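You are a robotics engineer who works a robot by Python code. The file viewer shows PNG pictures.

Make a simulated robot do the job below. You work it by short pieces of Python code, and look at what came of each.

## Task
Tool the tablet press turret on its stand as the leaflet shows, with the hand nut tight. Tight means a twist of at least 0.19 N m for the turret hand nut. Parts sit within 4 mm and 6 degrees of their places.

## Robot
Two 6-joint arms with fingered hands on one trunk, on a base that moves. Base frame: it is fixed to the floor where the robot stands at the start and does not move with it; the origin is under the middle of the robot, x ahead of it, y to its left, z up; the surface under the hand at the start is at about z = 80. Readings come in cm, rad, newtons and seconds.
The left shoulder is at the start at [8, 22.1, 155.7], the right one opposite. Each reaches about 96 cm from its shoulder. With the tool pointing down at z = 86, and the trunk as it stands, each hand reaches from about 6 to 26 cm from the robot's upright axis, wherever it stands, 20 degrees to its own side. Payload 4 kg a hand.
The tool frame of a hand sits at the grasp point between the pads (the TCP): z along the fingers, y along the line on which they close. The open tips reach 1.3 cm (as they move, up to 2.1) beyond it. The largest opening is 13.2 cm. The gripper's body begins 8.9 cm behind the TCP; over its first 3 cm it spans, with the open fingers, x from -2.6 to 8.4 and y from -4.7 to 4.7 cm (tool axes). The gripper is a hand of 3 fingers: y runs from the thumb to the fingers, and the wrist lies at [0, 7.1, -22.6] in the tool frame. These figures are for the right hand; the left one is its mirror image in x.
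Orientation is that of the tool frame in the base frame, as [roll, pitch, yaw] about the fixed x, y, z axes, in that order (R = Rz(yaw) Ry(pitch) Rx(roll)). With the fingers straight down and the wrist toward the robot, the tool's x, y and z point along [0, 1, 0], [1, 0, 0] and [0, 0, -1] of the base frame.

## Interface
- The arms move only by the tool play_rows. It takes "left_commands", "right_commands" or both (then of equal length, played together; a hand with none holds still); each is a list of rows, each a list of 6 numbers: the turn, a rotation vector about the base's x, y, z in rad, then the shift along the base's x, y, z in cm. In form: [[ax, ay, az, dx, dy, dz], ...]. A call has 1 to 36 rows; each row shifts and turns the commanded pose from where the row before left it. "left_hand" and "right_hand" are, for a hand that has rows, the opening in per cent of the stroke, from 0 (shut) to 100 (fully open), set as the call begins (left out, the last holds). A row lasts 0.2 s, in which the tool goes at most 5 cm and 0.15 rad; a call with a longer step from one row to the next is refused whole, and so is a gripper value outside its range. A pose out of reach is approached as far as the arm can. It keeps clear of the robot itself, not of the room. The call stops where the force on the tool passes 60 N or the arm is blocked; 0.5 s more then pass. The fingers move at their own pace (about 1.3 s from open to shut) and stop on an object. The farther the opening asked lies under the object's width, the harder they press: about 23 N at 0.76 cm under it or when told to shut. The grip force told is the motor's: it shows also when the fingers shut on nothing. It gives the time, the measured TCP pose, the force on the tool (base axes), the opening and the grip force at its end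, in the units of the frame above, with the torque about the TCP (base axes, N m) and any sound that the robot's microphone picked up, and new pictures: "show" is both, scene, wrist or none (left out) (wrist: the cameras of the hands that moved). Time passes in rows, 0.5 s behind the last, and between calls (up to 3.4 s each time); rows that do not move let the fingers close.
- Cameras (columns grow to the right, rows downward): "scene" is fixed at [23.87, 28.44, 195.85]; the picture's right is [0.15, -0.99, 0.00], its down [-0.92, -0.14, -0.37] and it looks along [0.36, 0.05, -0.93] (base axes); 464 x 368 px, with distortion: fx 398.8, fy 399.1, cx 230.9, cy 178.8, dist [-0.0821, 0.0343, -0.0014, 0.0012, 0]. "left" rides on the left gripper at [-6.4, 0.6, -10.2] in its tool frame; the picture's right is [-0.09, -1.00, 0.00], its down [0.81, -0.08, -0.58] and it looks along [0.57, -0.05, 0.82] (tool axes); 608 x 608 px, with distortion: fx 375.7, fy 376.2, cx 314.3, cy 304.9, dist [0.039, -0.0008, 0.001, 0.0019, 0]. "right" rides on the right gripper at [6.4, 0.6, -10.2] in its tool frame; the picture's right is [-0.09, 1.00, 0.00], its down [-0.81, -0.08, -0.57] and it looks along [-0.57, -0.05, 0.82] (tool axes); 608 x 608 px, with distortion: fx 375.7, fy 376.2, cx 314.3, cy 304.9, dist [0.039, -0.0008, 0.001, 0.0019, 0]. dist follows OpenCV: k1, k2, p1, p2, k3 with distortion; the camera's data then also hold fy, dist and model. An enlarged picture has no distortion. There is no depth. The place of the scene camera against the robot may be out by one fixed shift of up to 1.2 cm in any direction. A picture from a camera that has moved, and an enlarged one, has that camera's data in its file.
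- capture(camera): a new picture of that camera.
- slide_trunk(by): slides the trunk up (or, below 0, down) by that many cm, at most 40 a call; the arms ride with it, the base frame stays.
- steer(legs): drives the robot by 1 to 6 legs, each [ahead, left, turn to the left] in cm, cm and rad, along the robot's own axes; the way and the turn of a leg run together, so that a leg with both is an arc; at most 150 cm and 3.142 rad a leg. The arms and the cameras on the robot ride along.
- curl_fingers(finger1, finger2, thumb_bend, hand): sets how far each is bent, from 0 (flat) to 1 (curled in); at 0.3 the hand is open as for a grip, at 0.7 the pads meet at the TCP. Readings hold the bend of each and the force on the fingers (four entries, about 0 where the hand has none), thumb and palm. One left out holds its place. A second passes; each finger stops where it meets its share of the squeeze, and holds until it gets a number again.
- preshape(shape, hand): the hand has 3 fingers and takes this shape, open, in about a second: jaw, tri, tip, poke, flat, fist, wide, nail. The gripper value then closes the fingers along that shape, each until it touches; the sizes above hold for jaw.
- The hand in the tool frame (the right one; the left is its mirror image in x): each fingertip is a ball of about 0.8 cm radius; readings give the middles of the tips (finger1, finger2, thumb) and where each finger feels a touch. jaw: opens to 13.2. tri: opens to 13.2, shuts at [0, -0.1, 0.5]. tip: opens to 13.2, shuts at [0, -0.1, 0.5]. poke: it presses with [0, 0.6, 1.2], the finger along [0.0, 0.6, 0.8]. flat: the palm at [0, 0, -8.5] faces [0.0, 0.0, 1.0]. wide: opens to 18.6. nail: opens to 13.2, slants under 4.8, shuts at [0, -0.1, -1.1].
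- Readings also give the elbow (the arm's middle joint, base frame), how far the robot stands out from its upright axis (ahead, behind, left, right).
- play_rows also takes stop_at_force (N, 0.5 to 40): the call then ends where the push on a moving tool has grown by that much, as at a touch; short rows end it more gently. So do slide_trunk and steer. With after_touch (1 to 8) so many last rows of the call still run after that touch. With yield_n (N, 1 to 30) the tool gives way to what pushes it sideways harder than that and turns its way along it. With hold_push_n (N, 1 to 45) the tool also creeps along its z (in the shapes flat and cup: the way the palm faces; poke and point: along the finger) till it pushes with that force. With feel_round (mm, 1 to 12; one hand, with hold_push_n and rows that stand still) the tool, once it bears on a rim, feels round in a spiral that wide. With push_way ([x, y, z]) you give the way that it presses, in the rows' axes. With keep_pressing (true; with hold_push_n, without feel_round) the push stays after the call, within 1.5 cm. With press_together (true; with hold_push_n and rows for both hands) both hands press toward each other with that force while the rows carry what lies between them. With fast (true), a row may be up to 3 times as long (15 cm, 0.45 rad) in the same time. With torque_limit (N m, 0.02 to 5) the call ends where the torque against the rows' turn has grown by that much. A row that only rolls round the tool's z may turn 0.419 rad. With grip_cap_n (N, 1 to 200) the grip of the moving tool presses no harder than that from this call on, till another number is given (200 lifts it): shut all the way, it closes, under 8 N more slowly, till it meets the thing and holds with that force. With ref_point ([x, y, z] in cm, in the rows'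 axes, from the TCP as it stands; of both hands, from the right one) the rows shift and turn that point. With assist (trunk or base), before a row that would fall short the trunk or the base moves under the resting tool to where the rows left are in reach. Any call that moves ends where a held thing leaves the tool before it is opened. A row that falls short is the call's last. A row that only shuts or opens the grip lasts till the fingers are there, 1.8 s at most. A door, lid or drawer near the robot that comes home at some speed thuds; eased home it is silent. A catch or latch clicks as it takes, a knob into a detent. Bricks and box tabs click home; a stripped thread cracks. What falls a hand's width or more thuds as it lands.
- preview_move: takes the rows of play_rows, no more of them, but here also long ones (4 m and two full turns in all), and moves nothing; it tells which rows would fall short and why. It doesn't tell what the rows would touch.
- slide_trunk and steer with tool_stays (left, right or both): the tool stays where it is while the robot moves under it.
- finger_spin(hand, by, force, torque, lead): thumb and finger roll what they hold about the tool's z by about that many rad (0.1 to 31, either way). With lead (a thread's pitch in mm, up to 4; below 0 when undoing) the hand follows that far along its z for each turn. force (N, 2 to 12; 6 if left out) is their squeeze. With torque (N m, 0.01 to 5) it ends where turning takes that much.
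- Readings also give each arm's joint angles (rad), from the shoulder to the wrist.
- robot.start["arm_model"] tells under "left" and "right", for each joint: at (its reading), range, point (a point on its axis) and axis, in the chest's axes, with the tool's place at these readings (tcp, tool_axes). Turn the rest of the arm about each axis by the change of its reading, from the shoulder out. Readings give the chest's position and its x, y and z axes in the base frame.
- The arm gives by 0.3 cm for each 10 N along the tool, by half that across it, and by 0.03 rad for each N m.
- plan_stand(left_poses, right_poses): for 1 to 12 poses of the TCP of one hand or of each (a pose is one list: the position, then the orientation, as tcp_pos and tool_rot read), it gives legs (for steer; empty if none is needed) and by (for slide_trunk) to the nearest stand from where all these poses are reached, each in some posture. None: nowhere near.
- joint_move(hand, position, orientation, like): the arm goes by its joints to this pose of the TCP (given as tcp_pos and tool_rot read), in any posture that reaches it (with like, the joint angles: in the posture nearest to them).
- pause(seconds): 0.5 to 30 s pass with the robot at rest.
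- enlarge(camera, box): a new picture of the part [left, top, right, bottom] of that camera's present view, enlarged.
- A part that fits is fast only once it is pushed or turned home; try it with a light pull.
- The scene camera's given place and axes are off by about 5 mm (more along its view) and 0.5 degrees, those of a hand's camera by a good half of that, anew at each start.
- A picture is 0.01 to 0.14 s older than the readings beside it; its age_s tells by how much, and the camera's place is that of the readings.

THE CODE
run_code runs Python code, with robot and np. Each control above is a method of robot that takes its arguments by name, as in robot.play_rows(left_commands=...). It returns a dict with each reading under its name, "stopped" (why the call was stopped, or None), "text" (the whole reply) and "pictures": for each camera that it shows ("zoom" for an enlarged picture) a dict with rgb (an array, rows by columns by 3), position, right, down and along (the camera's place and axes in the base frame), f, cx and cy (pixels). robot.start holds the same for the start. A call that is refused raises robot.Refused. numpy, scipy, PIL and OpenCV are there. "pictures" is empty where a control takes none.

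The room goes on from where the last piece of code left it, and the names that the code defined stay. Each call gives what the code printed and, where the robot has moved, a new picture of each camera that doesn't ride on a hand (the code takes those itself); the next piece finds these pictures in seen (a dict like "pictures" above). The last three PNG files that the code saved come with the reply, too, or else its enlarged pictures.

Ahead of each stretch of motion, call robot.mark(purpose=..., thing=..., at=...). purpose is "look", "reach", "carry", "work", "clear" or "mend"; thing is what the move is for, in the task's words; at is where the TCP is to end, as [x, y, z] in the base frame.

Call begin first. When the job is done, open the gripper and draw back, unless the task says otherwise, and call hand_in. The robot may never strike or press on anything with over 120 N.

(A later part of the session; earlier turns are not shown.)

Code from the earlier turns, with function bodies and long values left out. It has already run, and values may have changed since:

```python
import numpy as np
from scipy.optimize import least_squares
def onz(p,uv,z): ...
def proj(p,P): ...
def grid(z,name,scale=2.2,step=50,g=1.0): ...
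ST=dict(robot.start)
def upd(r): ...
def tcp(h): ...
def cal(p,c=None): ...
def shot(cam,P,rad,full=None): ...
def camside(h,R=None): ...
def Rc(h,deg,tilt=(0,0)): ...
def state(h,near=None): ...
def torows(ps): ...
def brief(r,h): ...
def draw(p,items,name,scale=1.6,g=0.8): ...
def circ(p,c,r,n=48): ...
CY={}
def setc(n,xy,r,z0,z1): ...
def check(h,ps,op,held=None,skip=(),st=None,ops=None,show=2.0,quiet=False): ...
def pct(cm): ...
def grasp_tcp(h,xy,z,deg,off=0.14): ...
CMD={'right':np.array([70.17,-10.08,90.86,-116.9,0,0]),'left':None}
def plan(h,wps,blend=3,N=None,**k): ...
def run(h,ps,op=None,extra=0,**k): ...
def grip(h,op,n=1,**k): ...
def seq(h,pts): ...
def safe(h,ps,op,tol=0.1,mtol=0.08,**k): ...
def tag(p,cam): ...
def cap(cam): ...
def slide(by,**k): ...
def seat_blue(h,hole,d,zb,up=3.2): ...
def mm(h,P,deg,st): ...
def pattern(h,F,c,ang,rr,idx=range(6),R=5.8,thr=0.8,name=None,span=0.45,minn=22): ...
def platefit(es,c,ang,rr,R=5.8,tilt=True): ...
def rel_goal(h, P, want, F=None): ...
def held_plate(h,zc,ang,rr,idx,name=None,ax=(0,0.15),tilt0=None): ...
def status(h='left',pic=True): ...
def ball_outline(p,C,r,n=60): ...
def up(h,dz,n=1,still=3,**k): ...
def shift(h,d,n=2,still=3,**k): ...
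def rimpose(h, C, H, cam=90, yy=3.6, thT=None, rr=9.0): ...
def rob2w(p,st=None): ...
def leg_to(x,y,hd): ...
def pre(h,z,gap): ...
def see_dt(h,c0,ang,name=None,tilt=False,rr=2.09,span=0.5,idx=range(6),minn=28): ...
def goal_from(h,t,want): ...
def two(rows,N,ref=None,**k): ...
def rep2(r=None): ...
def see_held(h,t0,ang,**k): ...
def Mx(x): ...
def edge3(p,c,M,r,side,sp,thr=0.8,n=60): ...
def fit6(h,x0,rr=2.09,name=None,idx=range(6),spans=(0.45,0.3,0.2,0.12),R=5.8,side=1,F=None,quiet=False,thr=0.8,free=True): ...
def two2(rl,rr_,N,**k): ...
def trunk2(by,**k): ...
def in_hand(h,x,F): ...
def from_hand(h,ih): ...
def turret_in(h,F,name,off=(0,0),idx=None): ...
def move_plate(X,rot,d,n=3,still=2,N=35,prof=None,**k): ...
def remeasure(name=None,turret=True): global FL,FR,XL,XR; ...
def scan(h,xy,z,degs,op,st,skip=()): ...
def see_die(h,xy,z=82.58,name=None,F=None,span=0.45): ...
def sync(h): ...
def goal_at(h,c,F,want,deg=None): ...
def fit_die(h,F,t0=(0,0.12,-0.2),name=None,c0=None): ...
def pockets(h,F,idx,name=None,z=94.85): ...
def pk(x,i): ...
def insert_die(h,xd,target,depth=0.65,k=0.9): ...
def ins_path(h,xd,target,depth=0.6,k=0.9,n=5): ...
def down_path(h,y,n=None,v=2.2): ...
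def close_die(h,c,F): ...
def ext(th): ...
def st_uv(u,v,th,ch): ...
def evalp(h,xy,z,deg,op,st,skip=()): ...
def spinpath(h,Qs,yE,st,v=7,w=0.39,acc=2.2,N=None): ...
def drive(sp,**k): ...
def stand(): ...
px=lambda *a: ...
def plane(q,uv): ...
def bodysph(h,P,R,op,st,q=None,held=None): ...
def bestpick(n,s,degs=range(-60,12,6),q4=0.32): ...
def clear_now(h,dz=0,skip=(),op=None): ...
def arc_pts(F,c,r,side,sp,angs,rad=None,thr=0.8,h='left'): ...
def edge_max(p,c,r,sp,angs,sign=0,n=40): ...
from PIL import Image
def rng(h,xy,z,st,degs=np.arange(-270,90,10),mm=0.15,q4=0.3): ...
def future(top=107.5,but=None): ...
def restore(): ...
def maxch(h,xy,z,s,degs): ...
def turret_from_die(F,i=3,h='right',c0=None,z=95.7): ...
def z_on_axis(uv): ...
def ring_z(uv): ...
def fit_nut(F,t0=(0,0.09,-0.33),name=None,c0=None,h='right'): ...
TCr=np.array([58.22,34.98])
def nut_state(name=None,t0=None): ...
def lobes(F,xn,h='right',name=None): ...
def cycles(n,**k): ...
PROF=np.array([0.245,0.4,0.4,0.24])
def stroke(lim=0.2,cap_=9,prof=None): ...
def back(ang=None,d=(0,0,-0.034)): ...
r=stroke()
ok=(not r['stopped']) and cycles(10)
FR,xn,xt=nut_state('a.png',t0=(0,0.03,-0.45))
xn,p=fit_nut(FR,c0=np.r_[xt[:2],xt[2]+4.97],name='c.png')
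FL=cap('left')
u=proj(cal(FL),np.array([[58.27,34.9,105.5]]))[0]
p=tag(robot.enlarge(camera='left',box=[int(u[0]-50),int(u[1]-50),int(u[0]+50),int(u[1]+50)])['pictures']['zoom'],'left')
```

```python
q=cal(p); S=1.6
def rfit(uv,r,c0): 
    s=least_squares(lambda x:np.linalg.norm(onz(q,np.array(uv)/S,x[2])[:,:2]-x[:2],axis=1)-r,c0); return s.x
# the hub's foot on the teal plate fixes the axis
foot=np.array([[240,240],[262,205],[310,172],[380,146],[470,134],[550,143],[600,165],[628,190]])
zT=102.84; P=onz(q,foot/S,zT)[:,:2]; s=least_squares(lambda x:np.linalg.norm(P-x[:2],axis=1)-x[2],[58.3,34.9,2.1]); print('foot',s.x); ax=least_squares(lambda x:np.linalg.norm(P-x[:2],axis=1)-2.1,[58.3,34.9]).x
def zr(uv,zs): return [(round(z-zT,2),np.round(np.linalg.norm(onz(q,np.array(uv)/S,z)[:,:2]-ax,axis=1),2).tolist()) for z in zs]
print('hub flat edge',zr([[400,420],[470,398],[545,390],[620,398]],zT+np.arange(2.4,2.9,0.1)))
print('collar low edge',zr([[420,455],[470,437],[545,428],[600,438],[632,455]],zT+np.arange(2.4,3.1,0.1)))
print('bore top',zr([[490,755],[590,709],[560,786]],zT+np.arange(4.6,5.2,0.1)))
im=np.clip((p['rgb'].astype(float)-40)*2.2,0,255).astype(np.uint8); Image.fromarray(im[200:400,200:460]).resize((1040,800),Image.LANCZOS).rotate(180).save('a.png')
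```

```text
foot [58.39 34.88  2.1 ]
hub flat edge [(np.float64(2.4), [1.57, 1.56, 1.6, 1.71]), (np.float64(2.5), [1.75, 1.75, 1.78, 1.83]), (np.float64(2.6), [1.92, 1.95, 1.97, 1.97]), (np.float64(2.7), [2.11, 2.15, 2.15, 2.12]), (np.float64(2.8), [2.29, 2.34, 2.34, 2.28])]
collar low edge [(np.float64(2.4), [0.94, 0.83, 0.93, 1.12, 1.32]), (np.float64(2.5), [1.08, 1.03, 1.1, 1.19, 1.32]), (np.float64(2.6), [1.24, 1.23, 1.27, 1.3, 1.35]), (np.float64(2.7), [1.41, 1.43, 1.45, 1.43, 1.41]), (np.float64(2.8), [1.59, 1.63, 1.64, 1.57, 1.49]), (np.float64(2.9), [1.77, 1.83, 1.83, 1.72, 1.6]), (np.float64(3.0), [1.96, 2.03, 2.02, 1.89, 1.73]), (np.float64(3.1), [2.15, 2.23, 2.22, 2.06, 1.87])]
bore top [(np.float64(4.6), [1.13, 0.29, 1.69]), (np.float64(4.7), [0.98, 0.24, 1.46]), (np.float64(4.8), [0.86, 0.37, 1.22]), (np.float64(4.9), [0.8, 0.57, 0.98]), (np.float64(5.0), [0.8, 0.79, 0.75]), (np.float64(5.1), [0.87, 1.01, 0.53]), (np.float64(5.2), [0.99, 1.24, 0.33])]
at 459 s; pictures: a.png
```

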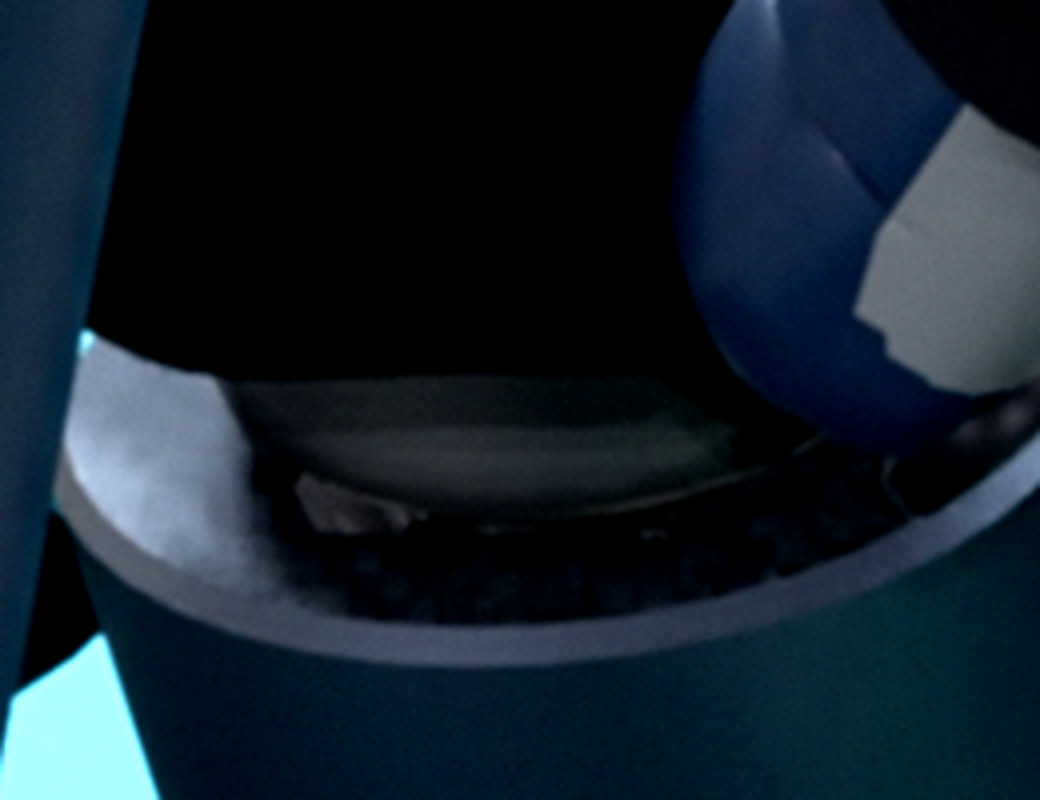

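```python
c=CMD['right']=state('right',near=-100); deg=-59.0
y=np.r_[c[:3]+(xn-FR['tcp'])-Rc('right',deg)@np.array([0,0.07,-0.42]),deg,0,0]; print(y-c)
ps=plan('right',[y],v=4,w=0.145,acc=2.0); rows=[[0.]*6]+torows(ps)
r=upd(robot.play_rows(right_commands=rows,right_hand=pct(4.9))); brief(r,'right'); CMD['right']=y.copy()
FR=cap('right'); xn,p=fit_nut(FR,t0=(0,0.07,-0.42)); print(lobes(FR,xn))
r=grip('right',2.4,n=1,grip_cap_n=200)
FR=cap('right'); xn,p=fit_nut(FR,t0=(0,0.07,-0.42),name='a.png'); lb0=lobes(FR,xn); print(lb0)
```

```text
[ 0.065  0.178  0.121 37.945  0.004 -0.004]
t 461.9 stop None right tcp [58.34, 35.06, 107.32] cam -58.9 z-axis [-0.002 -0.001 -1.   ] F [0.1, 0.0, 0.5] T [-0.01, 0.01, -0.03] open 4.95 grip 0.0 q [-0.77, 0.251, 0.0, 1.651, -0.251, -1.251, -2.766] chest 158.0
  >> right joints allow a turn about the tool's z of: [1.571, -0.175]
  >> stops so far: 1, the hardest at 88 N
nut top [ 58.17  34.98 107.81] inl 58 in hand [ 0.    0.09 -0.41]
(np.float64(-4.609663789268355), np.float64(0.0824459055201135), np.float64(1.1941795634690673))
t 463.0 stop None right tcp [58.33, 35.16, 107.31] cam -58.9 z-axis [-0.005 -0.001 -1.   ] F [0.8, 0.3, 0.6] T [-0.03, 0.03, 0.02] open 3.5 grip 16.0 q [-0.768, 0.251, 0.0, 1.651, -0.25, -1.251, -2.766] chest 157.87
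  >> right joints allow a turn about the tool's z of: [1.571, -0.175]
  >> stops so far: 1, the hardest at 88 N
   tips [[1.16, 2.4, 0.45], [-1.29, 2.43, 0.43], [0.0, -2.47, 0.35]] ff [8.5, 7.4, 0.0, 0.0, 16.5, 0.0] meanF [0.39, 0.2, 0.4]
nut top [ 58.17  34.91 107.71] inl 56 in hand [-0.02  0.12 -0.49]
(np.float64(-4.688762585776754), np.float64(0.08199012429865432), np.float64(1.1938858410980955))
at 463 s; pictures: scene, a.png
```

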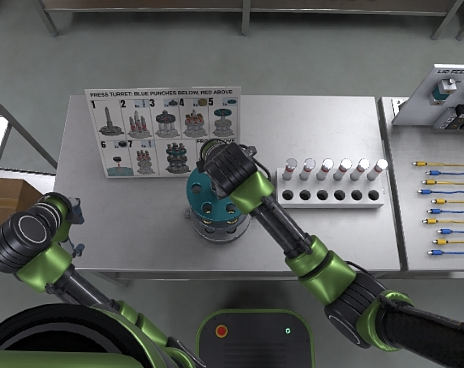

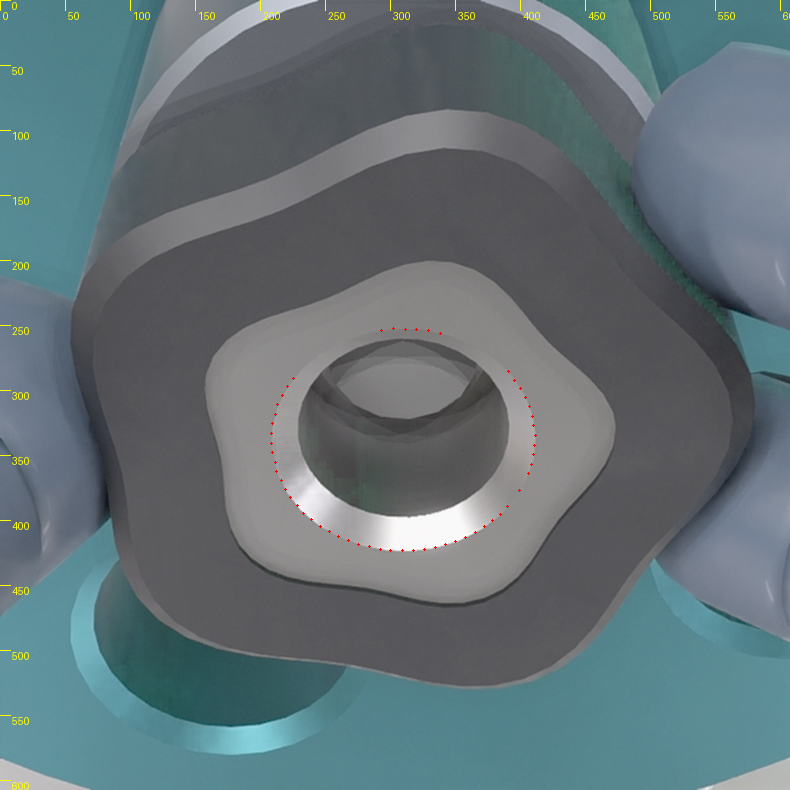

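```python
ref=FR['Rt']@np.r_[(FR['Rt'].T@(xn-FR['tcp']))[:2],0]
r=upd(robot.play_rows(right_commands=[[0,0,-0.05,0,0,0]]*25,torque_limit=0.33,ref_point=[float(v) for v in ref])); brief(r,'right'); CMD['right']=state('right',near=-90); print([l for l in r['text'].split('\n') if 'sound' in l or 'torque' in l])
FR=cap('right'); xn,p=fit_nut(FR,t0=(-0.05,0.07,-0.47),name='a.png'); lb1=lobes(FR,xn); print(lb1,'hand turned',camside('right')+58.9)
```

```text
t 464.2 stop stopped in row 4 (right hand): the torque grew by the amount asked; the commanded pose is now the measured one right tcp [58.34, 35.16, 107.3] cam -64.3 z-axis [-0.007  0.001 -1.   ] F [0.1, -0.2, -0.8] T [-0.04, 0.04, 0.08] open 3.43 grip 23.2 q [-0.78, 0.258, 0.0, 1.639, -0.312, -1.274, -2.663] chest 157.87
  >> right joints allow a turn about the tool's z of: [1.396, -0.175]
  >> stops so far: 1, the hardest at 88 N
  >> stopped in row 4 (right hand): the torque grew by the amount asked; the commanded pose is now the measured one
['left_wrist_torque: [0.0, 0.01, 0.01]', 'right_wrist_torque: [-0.04, 0.04, 0.08]', 'stopped in row 4 (right hand): the torque grew by the amount asked; the commanded pose is now the measured one']
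nut top [ 58.18  34.89 107.7 ] inl 60 in hand [-0.01  0.12 -0.5 ]
(np.float64(-8.179877051702057), np.float64(0.0827255246145894), np.float64(1.1940244201437635)) hand turned -5.385864613678372
at 464 s; pictures: scene, a.png
```

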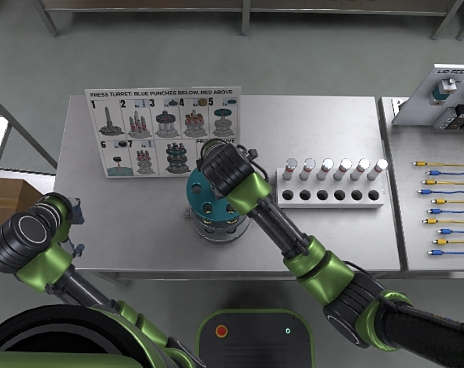

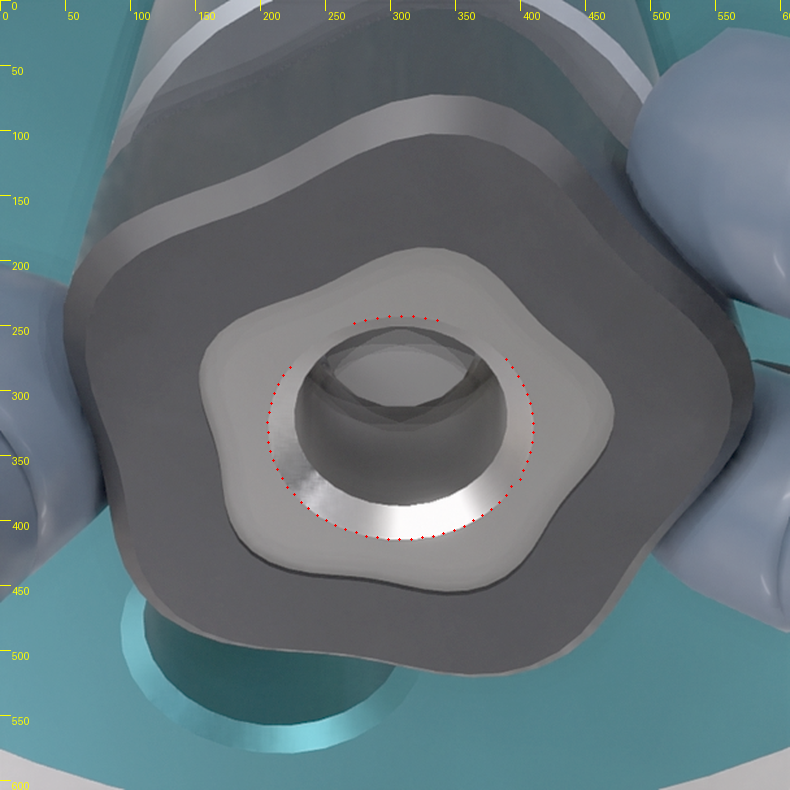

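```python
r=upd(robot.play_rows(right_commands=[[0,0,-0.02,0,0,0]]*2+[[0.]*6]*3,torque_limit=0.45)); brief(r,'right'); print([l for l in r['text'].split('\n') if 'sound' in l or 'torque' in l or 'mean' in l]); CMD['right']=state('right',near=-90)
FR=cap('right'); xn,p=fit_nut(FR,t0=(-0.02,0.1,-0.5)); lb2=lobes(FR,xn); print(lb2,'hand',camside('right'))
```

```text
t 465.7 stop None right tcp [58.35, 35.14, 107.3] cam -65.9 z-axis [-0.003  0.004 -1.   ] F [-0.4, -0.8, 0.0] T [-0.05, 0.07, 0.35] open 3.43 grip 23.0 q [-0.784, 0.258, 0.0, 1.639, -0.332, -1.279, -2.632] chest 157.87
  >> right joints allow a turn about the tool's z of: [1.396, -0.349]
  >> stops so far: 1, the hardest at 88 N
['left_mean force: [0.11, 0.09, 0.08]', 'left_wrist_torque: [0.01, 0.01, -0.01]', 'right_mean force: [-0.23, -0.89, -0.18]', 'right_wrist_torque: [-0.05, 0.07, 0.35]']
nut top [ 58.23  34.94 107.78] inl 57 in hand [-0.03  0.11 -0.49]
(np.float64(-8.296135815399008), np.float64(0.0821552672646542), np.float64(1.1940599091050828)) hand -65.89014644004467
at 466 s; pictures: scene, 1305_zoom.png, 1306_zoom.png
```

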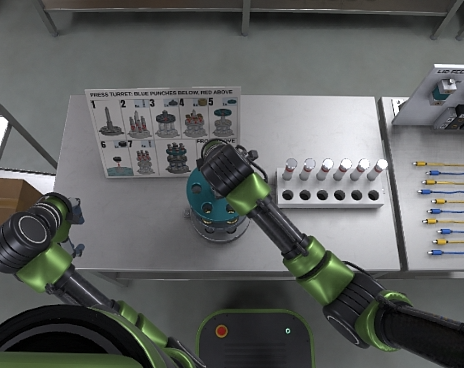

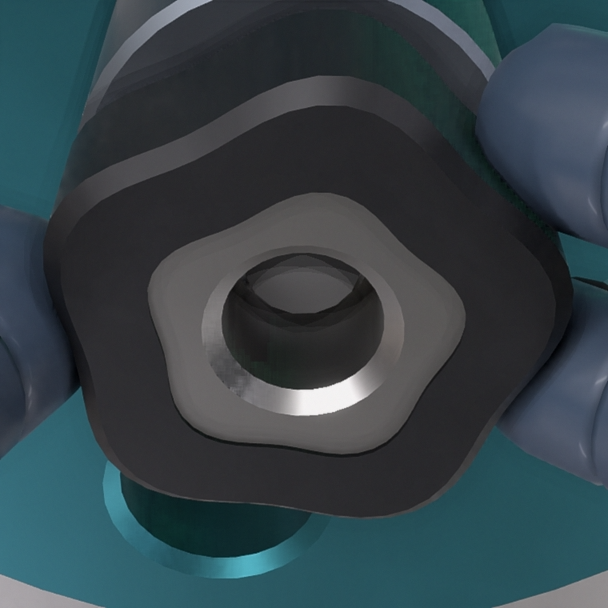

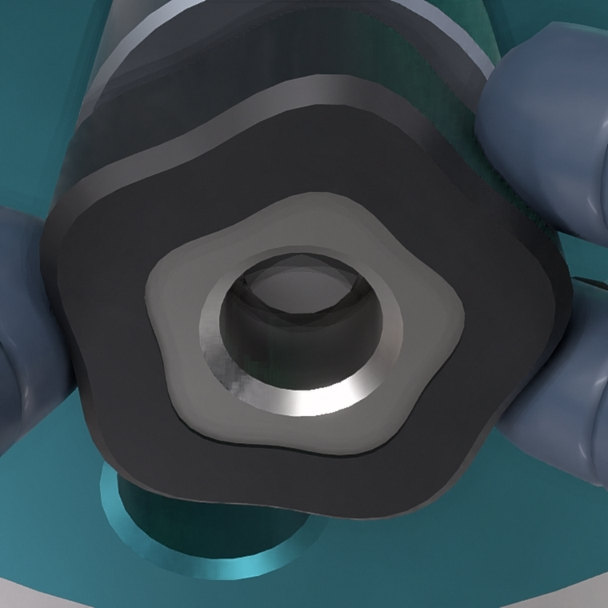

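```python
setc('tealT',TCr,8.3,100.7,102.85); setc('tealTh',TCr,2.1,100.7,105.5); setc('nutT',TCr,2.1,105.5,107.85)
for k in ('hex','stud'): CY.pop(k,None)
CY0={k:v.copy() for k,v in CY.items()}
TCr=np.array([58.24,34.92]); HA=np.array([98.3,38.3,-21.7,-81.7,-141.7,158.3])
def HPr(i): return TCr+5.8*np.array([np.cos(np.radians(HA[i])),np.sin(np.radians(HA[i]))])
st=stand(); dg=np.arange(-150,-45,5)
for i in range(6):
    print('h%d'%i,[ (z,rng('right',HPr(i),z,st,dg)) for z in (107.7,117,121.5)])
    for j in range(6):
        if j!=i: setc('R%d'%j,HPr(j),1.585,96,107.6)
    CY.pop('R%d'%i,None)
    print('    all',scan('right',HPr(i),107.7,range(-135,-50,7),3.4,st))
    restore()
    print('    none',scan('right',HPr(i),107.2,range(-135,-50,7),3.4,st))
for n in range(6): print(n,scan('right',CY['r%d'%n][:2],93.4,range(-140,-75,8),4.4,st,('r%d'%n,)))
```

```text
h0 [(107.7, [(-130, -55)]), (117, [(-110, -55)]), (121.5, [(-100, -55)])]
    all -135:0.13/0.6R1 -128:*0.20/0.4R1 -121:0.26/0.2R1 -114:0.33/0.1R1 -107:0.39/0.1R1 -100:0.46/0.2R1 -93:*0.52/0.5R1 -86:*0.58/0.3R5 -79:0.64/0.2R5 -72:0.56/0.1R5 -65:0.44/0.2R5 -58:*0.31/0.3R5 -51:*0.17/0.5R5
    none -135:0.15/0.5nutT -128:*0.21/1.0 -121:*0.27/1.5 -114:*0.34/1.9 -107:*0.40/2.3 -100:*0.47/2.6 -93:*0.53/2.7 -86:*0.59/2.4 -79:*0.65/2.1 -72:*0.57/1.7 -65:*0.44/1.4 -58:*0.31/1.1 -51:*0.17/0.8nutT
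h1 [(107.7, [(-140, -60)]), (117, [(-120, -60)]), (121.5, [(-110, -60)])]
    all -135:0.22/0.1R0 -128:0.28/0.1R0 -121:0.34/0.2R0 -114:*0.40/0.4R0 -107:*0.47/0.4R0 -100:0.53/0.2R0 -93:0.59/-0.0nutT -86:0.65/-0.2nutT -79:0.60/-0.3nutT -72:0.47/-0.4nutT -65:0.34/-0.3nutT -58:0.20/-0.2nutT -51:0.06/-0.1nutT
    none -135:*0.23/1.9 -128:*0.29/1.6 -121:*0.35/1.3 -114:*0.42/1.0nutT -107:*0.48/0.6nutT -100:0.54/0.2nutT -93:0.60/-0.2nutT -86:0.66/-0.5nutT -79:0.61/-0.6nutT -72:0.48/-0.7nutT -65:0.34/-0.6nutT -58:0.21/-0.5nutT -51:0.06/-0.5nutT
h2 [(107.7, [(-135, -65)]), (117, [(-120, -65)]), (121.5, [(-110, -65)])]
    all -135:0.19/-0.3nutT -128:0.26/-0.3nutT -121:0.33/-0.3nutT -114:0.39/-0.1nutT -107:0.46/-0.2nutT -100:0.52/-0.3nutT -93:0.58/-0.3nutT -86:0.62/-0.3nutT -79:0.50/-0.2nutT -72:0.37/0.0nutT -65:0.24/0.2R3 -58:0.10/0.3R3 -51:-0.04/0.5R3
    none -135:0.20/-0.6nutT -128:0.27/-0.6nutT -121:0.34/-0.5nutT -114:0.40/-0.4nutT -107:0.47/-0.5nutT -100:0.53/-0.6nutT -93:0.59/-0.6nutT -86:0.63/-0.6nutT -79:0.51/-0.4nutT -72:0.38/-0.2nutT -65:0.24/0.2nutT -58:0.11/0.6nutT -51:-0.04/1.0nutT
h3 [(107.7, [(-130, -60)]), (117, [(-110, -65)]), (121.5, [(-95, -70)])]
    all -135:0.11/-0.1nutT -128:0.18/0.1R4 -121:0.25/0.2R4 -114:*0.32/0.4R4 -107:*0.39/0.4R4 -100:0.45/0.2R4 -93:0.51/0.1R4 -86:0.57/0.2R4 -79:0.50/0.3R4 -72:*0.37/0.5R2 -65:0.24/0.3R2 -58:0.11/0.1R2 -51:-0.03/0.1R2
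    none -135:0.12/-0.3nutT -128:0.19/-0.0nutT -121:*0.26/0.4nutT -114:*0.33/0.8nutT -107:*0.40/1.2 -100:*0.46/1.5 -93:*0.53/1.8 -86:*0.58/2.1 -79:*0.50/2.4 -72:*0.38/2.8 -65:*0.25/2.8 -58:0.11/2.5 -51:-0.02/2.1
h4 [(107.7, [(-120, -55)]), (117, [(-100, -60)]), (121.5, [(-85, -60)])]
    all -135:0.03/0.4R5 -128:0.10/0.4R3 -121:0.17/0.2R3 -114:0.24/0.1R3 -107:0.31/0.1R3 -100:0.37/0.2R3 -93:*0.44/0.5R3 -86:*0.50/0.7nutT -79:*0.56/0.3nutT -72:0.48/-0.0nutT -65:0.36/-0.2nutT -58:0.23/-0.3nutT -51:0.10/-0.4nutT
    none -135:0.04/2.6 -128:0.11/2.9 -121:*0.18/2.6 -114:*0.25/2.3 -107:*0.32/1.9 -100:*0.38/1.4 -93:*0.45/0.9nutT -86:*0.51/0.5nutT -79:0.57/0.0nutT -72:0.49/-0.3nutT -65:0.37/-0.5nutT -58:0.24/-0.6nutT -51:0.10/-0.7nutT
h5 [(107.7, [(-120, -50)]), (117, [(-100, -55)]), (121.5, [(-90, -55)])]
    all -135:0.03/0.1nutT -128:0.10/-0.2nutT -121:0.16/-0.3nutT -114:0.23/-0.4nutT -107:0.30/-0.4nutT -100:0.37/-0.3nutT -93:0.43/-0.2nutT -86:0.50/0.1nutT -79:*0.56/0.5nutT -72:*0.57/0.5R0 -65:0.45/0.3R0 -58:0.33/0.1R0 -51:0.19/0.1R0
    none -135:0.04/-0.2nutT -128:0.11/-0.5nutT -121:0.17/-0.6nutT -114:0.24/-0.7nutT -107:0.31/-0.7nutT -100:0.38/-0.6nutT -93:0.45/-0.4nutT -86:0.51/-0.2nutT -79:0.57/0.2nutT -72:*0.58/0.7nutT -65:*0.46/1.2 -58:*0.33/1.7 -51:*0.20/2.1
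0 -140:0.63/0.2r1 -132:*0.71/0.8r1 -124:*0.79/1.4 -116:*0.87/1.9 -108:*0.89/2.3 -100:*0.73/2.7 -92:*0.55/3.0 -84:*0.36/2.6 -76:*0.16/2.2
1 -140:0.67/-0.8r0 -132:0.75/-0.3r0 -124:0.83/0.2r0 -116:*0.91/0.7r0 -108:*0.77/1.1 -100:*0.60/1.5 -92:*0.42/1.9 -84:*0.22/2.4 -76:0.01/2.2
2 -140:0.71/-0.8r1 -132:0.80/-0.3r1 -124:0.88/0.2r1 -116:*0.81/0.7r1 -108:*0.65/1.1 -100:*0.47/1.5 -92:*0.27/1.9 -84:0.07/2.4 -76:-0.13/2.2
3 -140:0.77/-0.8r2 -132:0.86/-0.3r2 -124:0.85/0.2r2 -116:*0.69/0.6r2 -108:*0.52/1.1 -100:*0.33/1.5 -92:0.12/1.9 -84:-0.09/2.4 -76:0.03/2.2
4 -140:0.84/-0.8r3 -132:0.90/-0.3r3 -124:0.74/0.2r3 -116:*0.57/0.7r3 -108:*0.38/1.1 -100:*0.18/1.5 -92:-0.03/1.9 -84:-0.03/2.4 -76:*0.19/2.2
5 -140:0.90/-0.8r4 -132:0.79/-0.3r4 -124:0.62/0.2r4 -116:*0.44/0.6r4 -108:*0.24/1.1 -100:0.03/1.5 -92:-0.09/1.9 -84:0.13/2.4 -76:*0.33/2.8
at 466 s; pictures: none, as the robot has not moved
```

```python
robot.mark(purpose='clear',thing='turret hand nut',at=[float(v) for v in tcp('right')])
r=upd(robot.preshape(shape='jaw',hand='right')); brief(r,'right'); CMD['right']=state('right',near=-70)
FR=cap('right'); xn,p=fit_nut(FR,t0=(-0.02,0.1,-0.5)); print(lobes(FR,xn))
c=CMD['right'].copy(); g=grasp_tcp('right',CY['r0'][:2],93.5,-110,0.15)
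ps=plan('right',[[c[0]+0.5,c[1]-0.7,111.5,c[3]-4,0,0],[70,20,106,-100,0,0],[g[0],g[1],98,-110,0,0],[*g,0,0]],blend=3,v=4.2,acc=1.0,vf=lambda x:1.6 if x[2]<96.5 else 4.2)
check('right',ps,lambda k:max(4.7,13.2-2.0*k),show=3); print(np.round(ps.Y[:,:4],1))
```

```text
t 466.6 stop None right tcp [58.38, 35.18, 107.31] cam -66.3 z-axis [-0.001  0.004 -1.   ] F [-0.6, 0.0, -0.6] T [-0.02, -0.01, 0.01] open 12.99 grip 0.0 q [-0.784, 0.258, 0.0, 1.639, -0.339, -1.281, -2.621] chest 157.87
  >> stops so far: 1, the hardest at 88 N
nut top [ 58.2   35.05 107.77] inl 59 in hand [-0.01  0.16 -0.48]
(np.float64(-8.324952573456368), np.float64(0.08253046155904065), np.float64(1.1942237936791524))
right rows 16 joint margin 0.37 at 0.0 elbow min 1.2 max joint step 0.1 near: {'r0': (0.81, 16.0), 'nutT': (1.47, 5.0), 'r1': (2.21, 16.0)}
[[  58.4   35.2  107.3  -66.3]
 [  58.5   35.1  107.9  -66.9]
 [  58.7   34.8  109.3  -68.3]
 [  59.1   34.2  110.7  -70.4]
 [  59.9   33.1  110.9  -73. ]
 [  61.3   31.4  110.3  -76.7]
 [  63.1   29.   109.4  -81.6]
 [  65.4   26.   108.3  -87.7]
 [  67.6   23.1  107.2  -93.6]
 [  69.3   20.9  106.2  -98.1]
 [  70.3   19.5  104.7 -101.4]
 [  71.1   18.3  102.1 -104.9]
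 [  71.8   17.2   99.2 -108.3]
 [  72.1   16.7   97.  -109.7]
 [  72.2   16.6   95.5 -110. ]
 [  72.2   16.6   94.1 -110. ]
 [  72.2   16.6   93.5 -110. ]]
at 467 s; pictures: scene, 1310_zoom.png, 1311_zoom.png
```

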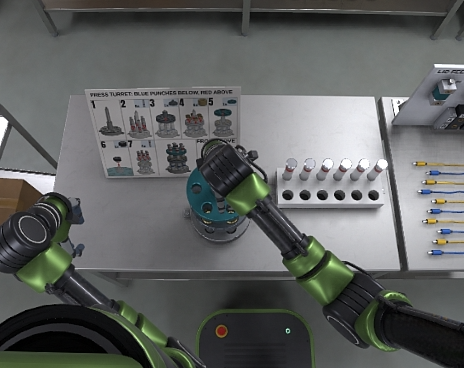

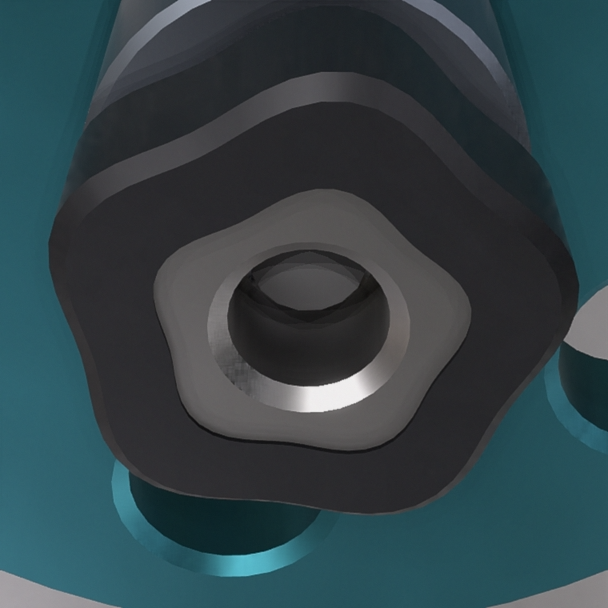

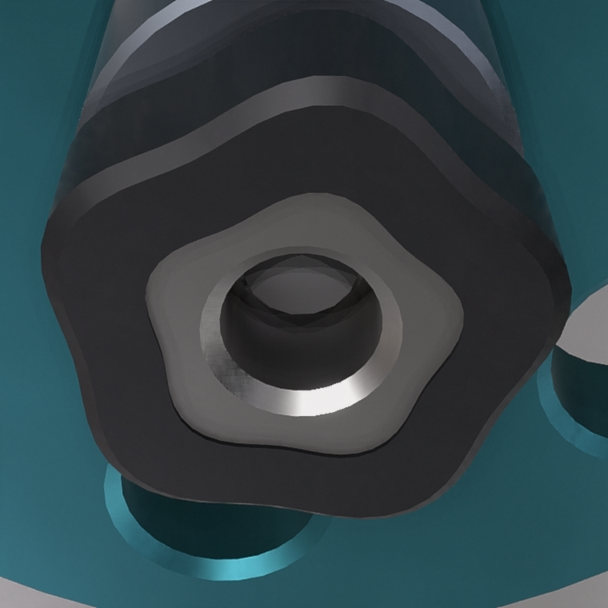

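```python
ps=plan('right',[[c[0],c[1],112,c[3],0,0],[70,20,106,-100,0,0],[g[0],g[1],98,-110,0,0],[*g,0,0]],blend=2.5,v=4.2,acc=1.0,vf=lambda x:1.6 if x[2]<96.5 else 4.2)
safe('right',ps,lambda k:max(4.9,13.2-2.5*k),show=3)
robot.mark(purpose='reach',thing='red punch',at=[float(v) for v in g[:3]])
r=run('right',ps,4.9)
FR=cap('right'); grid(FR,'a.png',1.4); p=shot('right',np.r_[CY['r0'][:2],93],2.6,FR); draw(p,[circ(p,np.r_[CY['r0'][:2],94.1],1.348)],'b.png',1.4)
FL=cap('left'); u=proj(cal(FL),np.array([np.r_[CY['r0'][:2],93]]))[0]; print(u)
p2=shot('scene',np.r_[CY['r3'][:2],92],3); grid(p2,'c.png',2)
```

```text
right rows 17 joint margin 0.34 at 3.0 elbow min 1.2 max joint step 0.1 near: {'r0': (0.9, 17.0), 'nutT': (1.71, 5.7), 'r1': (2.23, 17.0)}
t 470.4 stop None right tcp [72.17, 16.48, 93.41] cam -110.3 z-axis [-0.006  0.003 -1.   ] F [-0.7, 0.0, 0.2] T [-0.01, -0.02, 0.0] open 4.88 grip 0.1 q [-0.38, 0.293, 0.0, 1.187, -0.595, -1.077, -2.075] chest 157.87
  >> right joints allow a turn about the tool's z of: [1.745, -0.698]
  >> stops so far: 1, the hardest at 88 N
   err [-0.016 -0.128 -0.09  -0.294  0.003  0.006]
[459.212 493.806]
at 470 s; pictures: scene, a.png, b.png, c.png
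```

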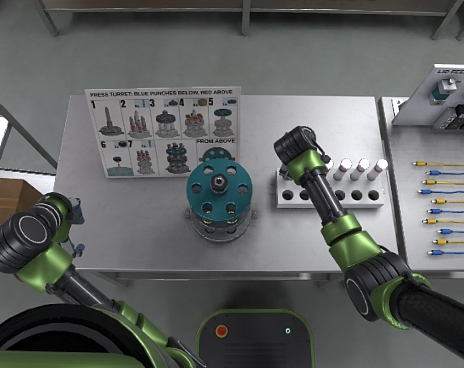

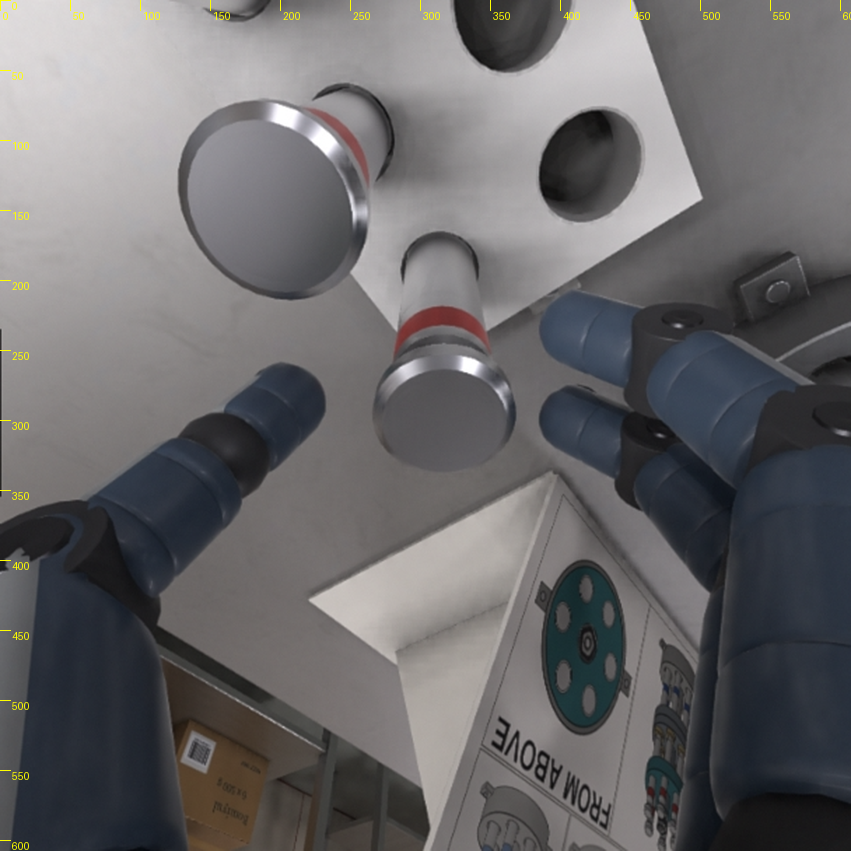

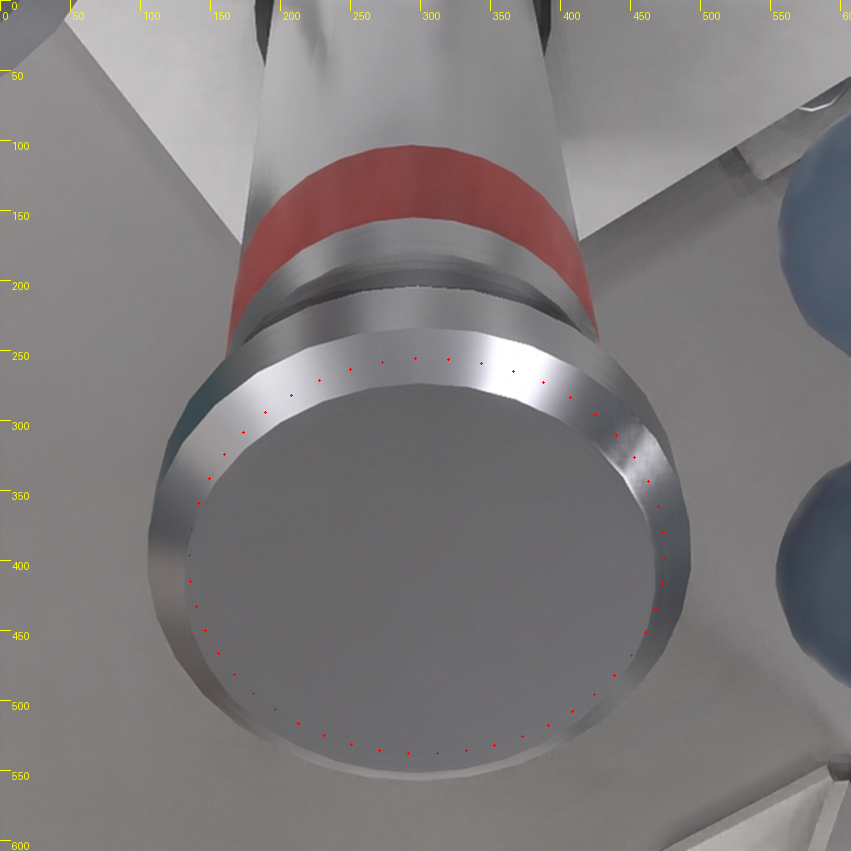

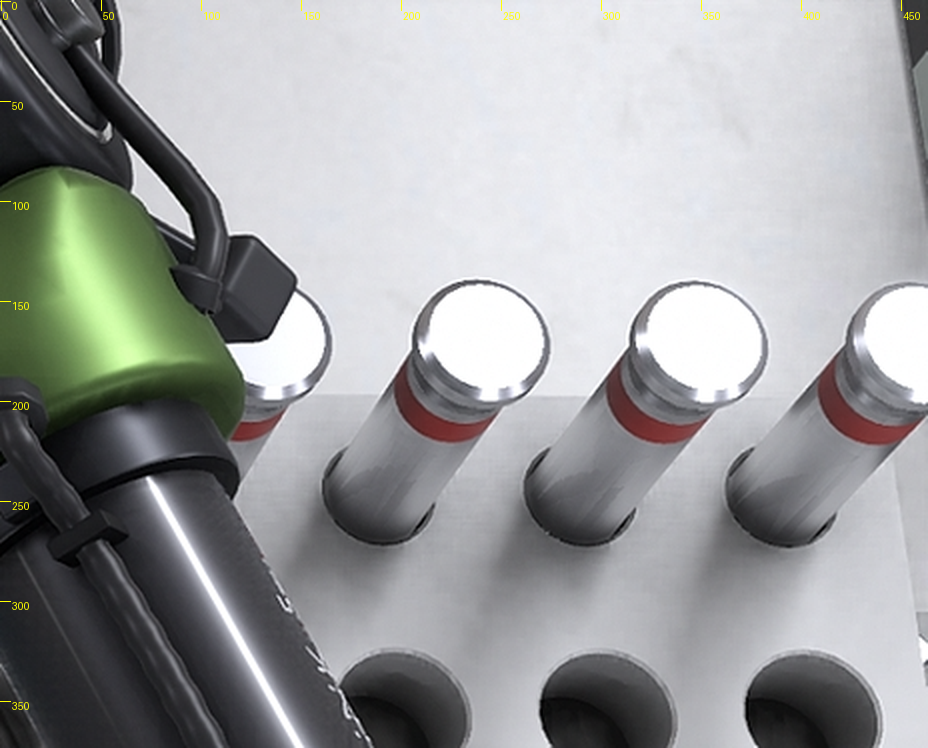

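```python
def fit_top(F,c0,h='right',name=None):
    p=shot(h,c0,2.2,F); x=np.array(c0,float)
    for sp in (0.35,0.2,0.1):
        uv=edge3(p,x,np.eye(3),1.348,-1,sp,0.8,72); x=least_squares(lambda x:np.linalg.norm(onz(cal(p),uv,x[2])[:,:2]-x[:2],axis=1)-1.348,x,loss='cauchy',f_scale=0.015).x
    e=np.linalg.norm(onz(cal(p),uv,x[2])[:,:2]-x[:2],axis=1)-1.348
    print('top',np.round(x,2),'inl',int((np.abs(e)<0.02).sum()),'in hand',np.round(F['Rt'].T@(x-F['tcp']),2))
    if name: draw(p,[uv[np.abs(e)<0.02]],name,1.3,g=0.7)
    return x
xp=fit_top(FR,np.r_[CY['r0'][:2],94.0],name='a.png'); q=cal(p)
for nm,v,rr in (('head side top',328,1.585),('head side bottom',287,1.585),('shoulder',255,1.27),('band top',217,1.275),('band bottom',145,1.275)):
    zs=np.arange(88,94.2,0.01); d=[abs(np.linalg.norm(onz(q,np.array([[415,v]])/1.4,z)[0,:2]-xp[:2])-rr) for z in zs]; 
    zs_=[z for i,z in enumerate(zs[1:-1],1) if d[i]<d[i-1] and d[i]<=d[i+1]]; print(nm,np.round(xp[2]-np.array(zs_),2))
```

```text
top [72.15 16.79 94.08] inl 70 in hand [-0.37  0.22 -0.57]
head side top [0.19]
head side bottom [0.69]
shoulder [1.77]
band top [2.32]
band bottom [3.51]
at 470 s; pictures: a.png
```

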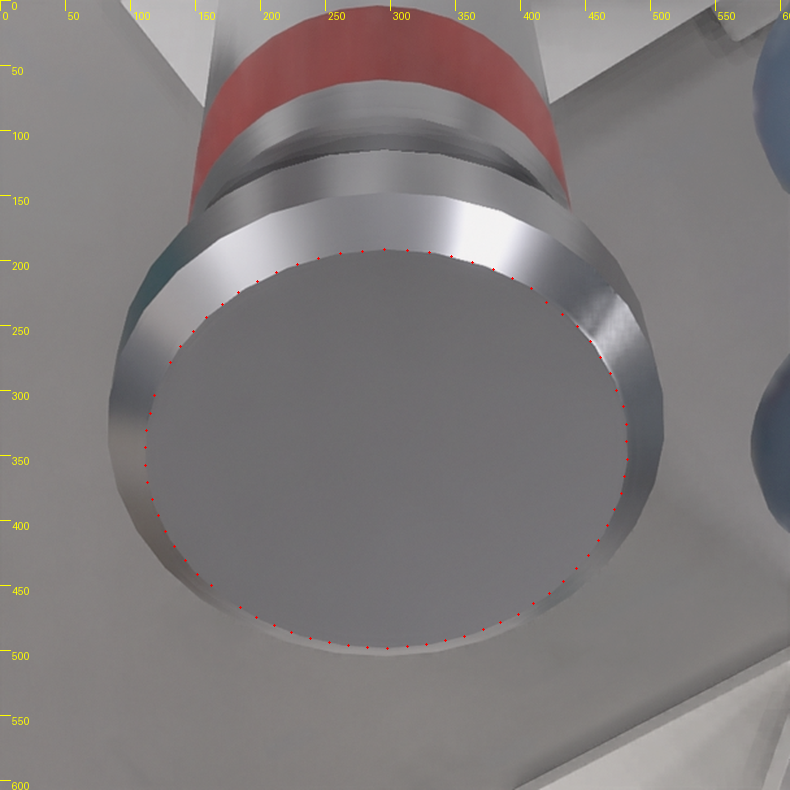

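```python
WANT=[0,0.2,-0.98]
y=goal_at('right',xp,FR,WANT); y[4:6]=[-0.002,-0.004]; print(y-CMD['right'])
r=run('right',seq('right',[y,y,y]),0.8,grip_cap_n=13); print(ST['right_finger forces'],ST['right_fingertips'])
FR=cap('right'); xp=fit_top(FR,FR['tcp']+FR['Rt']@np.array(WANT)); grid(FR,'a.png',1.3)
```

```text
[ 0.108  0.355 -0.412  0.    -0.002 -0.004]
t 472.2 stop None right tcp [72.31, 16.9, 92.86] cam -110.2 z-axis [-0.     0.003 -1.   ] F [0.4, -0.4, -0.4] T [0.03, 0.04, 0.0] open 1.93 grip 8.9 q [-0.389, 0.302, 0.0, 1.157, -0.607, -1.059, -2.051] chest 157.86
  >> right joints allow a turn about the tool's z of: [1.571, -0.698]
  >> stops so far: 1, the hardest at 88 N
   err [ 0.016 -0.063 -0.228 -0.237  0.005  0.004]
[4.6, 4.0, 0.0, 0.0, 7.3, 0.1] [[1.25, 1.74, 0.53], [-1.12, 1.78, 0.49], [0.05, -1.67, 0.36]]
top [72.13 17.04 94.03] inl 68 in hand [-0.09  0.29 -1.09]
at 472 s; pictures: scene, a.png
```

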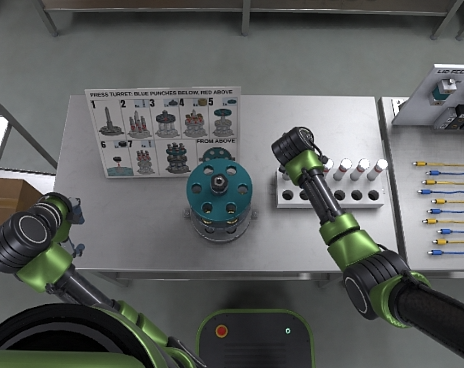

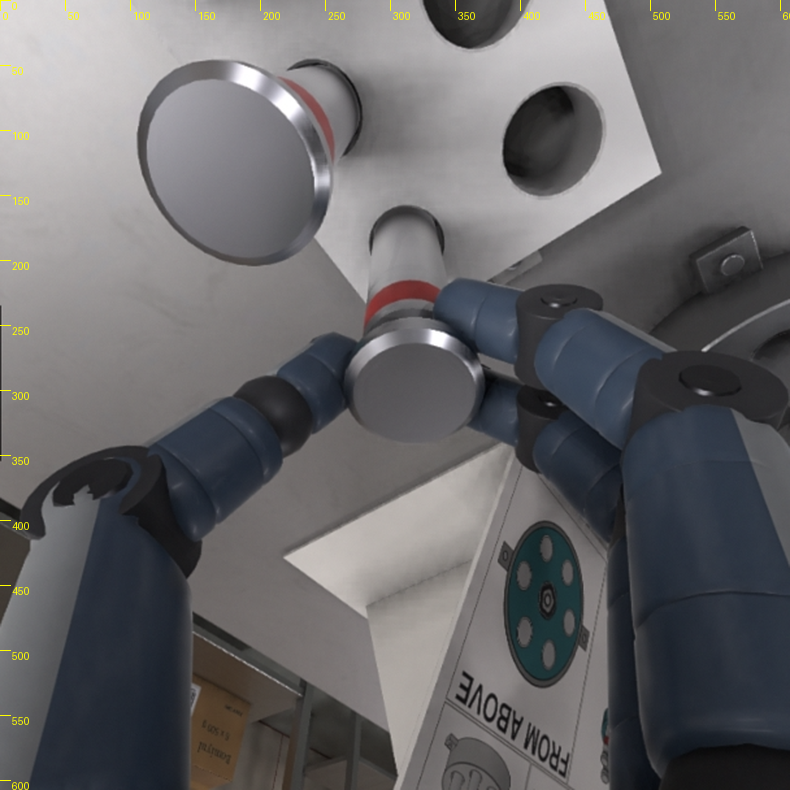

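```python
robot.mark(purpose='carry',thing='red punch',at=[float(HPr(0)[0]),float(HPr(0)[1]),107.3])
c=CMD['right'].copy(); r=run('right',plan('right',[c+[-0.03,-0.05,6,0,0,0]],v=2.5,acc=0.8)); print(ST['right_finger forces'],ST['right_fingertips']); setc('r0',(0,0),0.1,0,1); CY0['r0']=CY['r0'].copy()
FR=cap('right'); xp=fit_top(FR,FR['tcp']+FR['Rt']@np.array([-0.05,0.25,-1.0])); grid(FR,'a.png',1.3)
p=shot('right',xp-[0,0,10],2.4,FR); draw(p,[circ(p,xp-[0,0,13.3],0.97),circ(p,xp-[0,0,11.0],1.27)],'b.png',1.5)
```

```text
t 474.6 stop None right tcp [72.15, 16.9, 99.02] cam -110.2 z-axis [ 0.002  0.004 -1.   ] F [0.6, -0.4, -4.5] T [0.01, 0.01, -0.02] open 1.91 grip 13.3 q [-0.389, 0.272, 0.0, 1.379, -0.562, -1.218, -2.166] chest 157.8
  >> right joints allow a turn about the tool's z of: [1.571, -0.698]
  >> stops so far: 1, the hardest at 88 N
   err [-0.114 -0.013 -0.068 -0.18   0.006  0.002]
[5.8, 5.8, 0.0, 0.1, 9.7, 0.1] [[1.15, 1.58, 0.51], [-1.12, 1.78, 0.49], [0.05, -1.67, 0.36]]
top [ 71.88  16.81 100.32] inl 52 in hand [-0.02  0.34 -1.22]
at 475 s; pictures: scene, a.png, b.png
```

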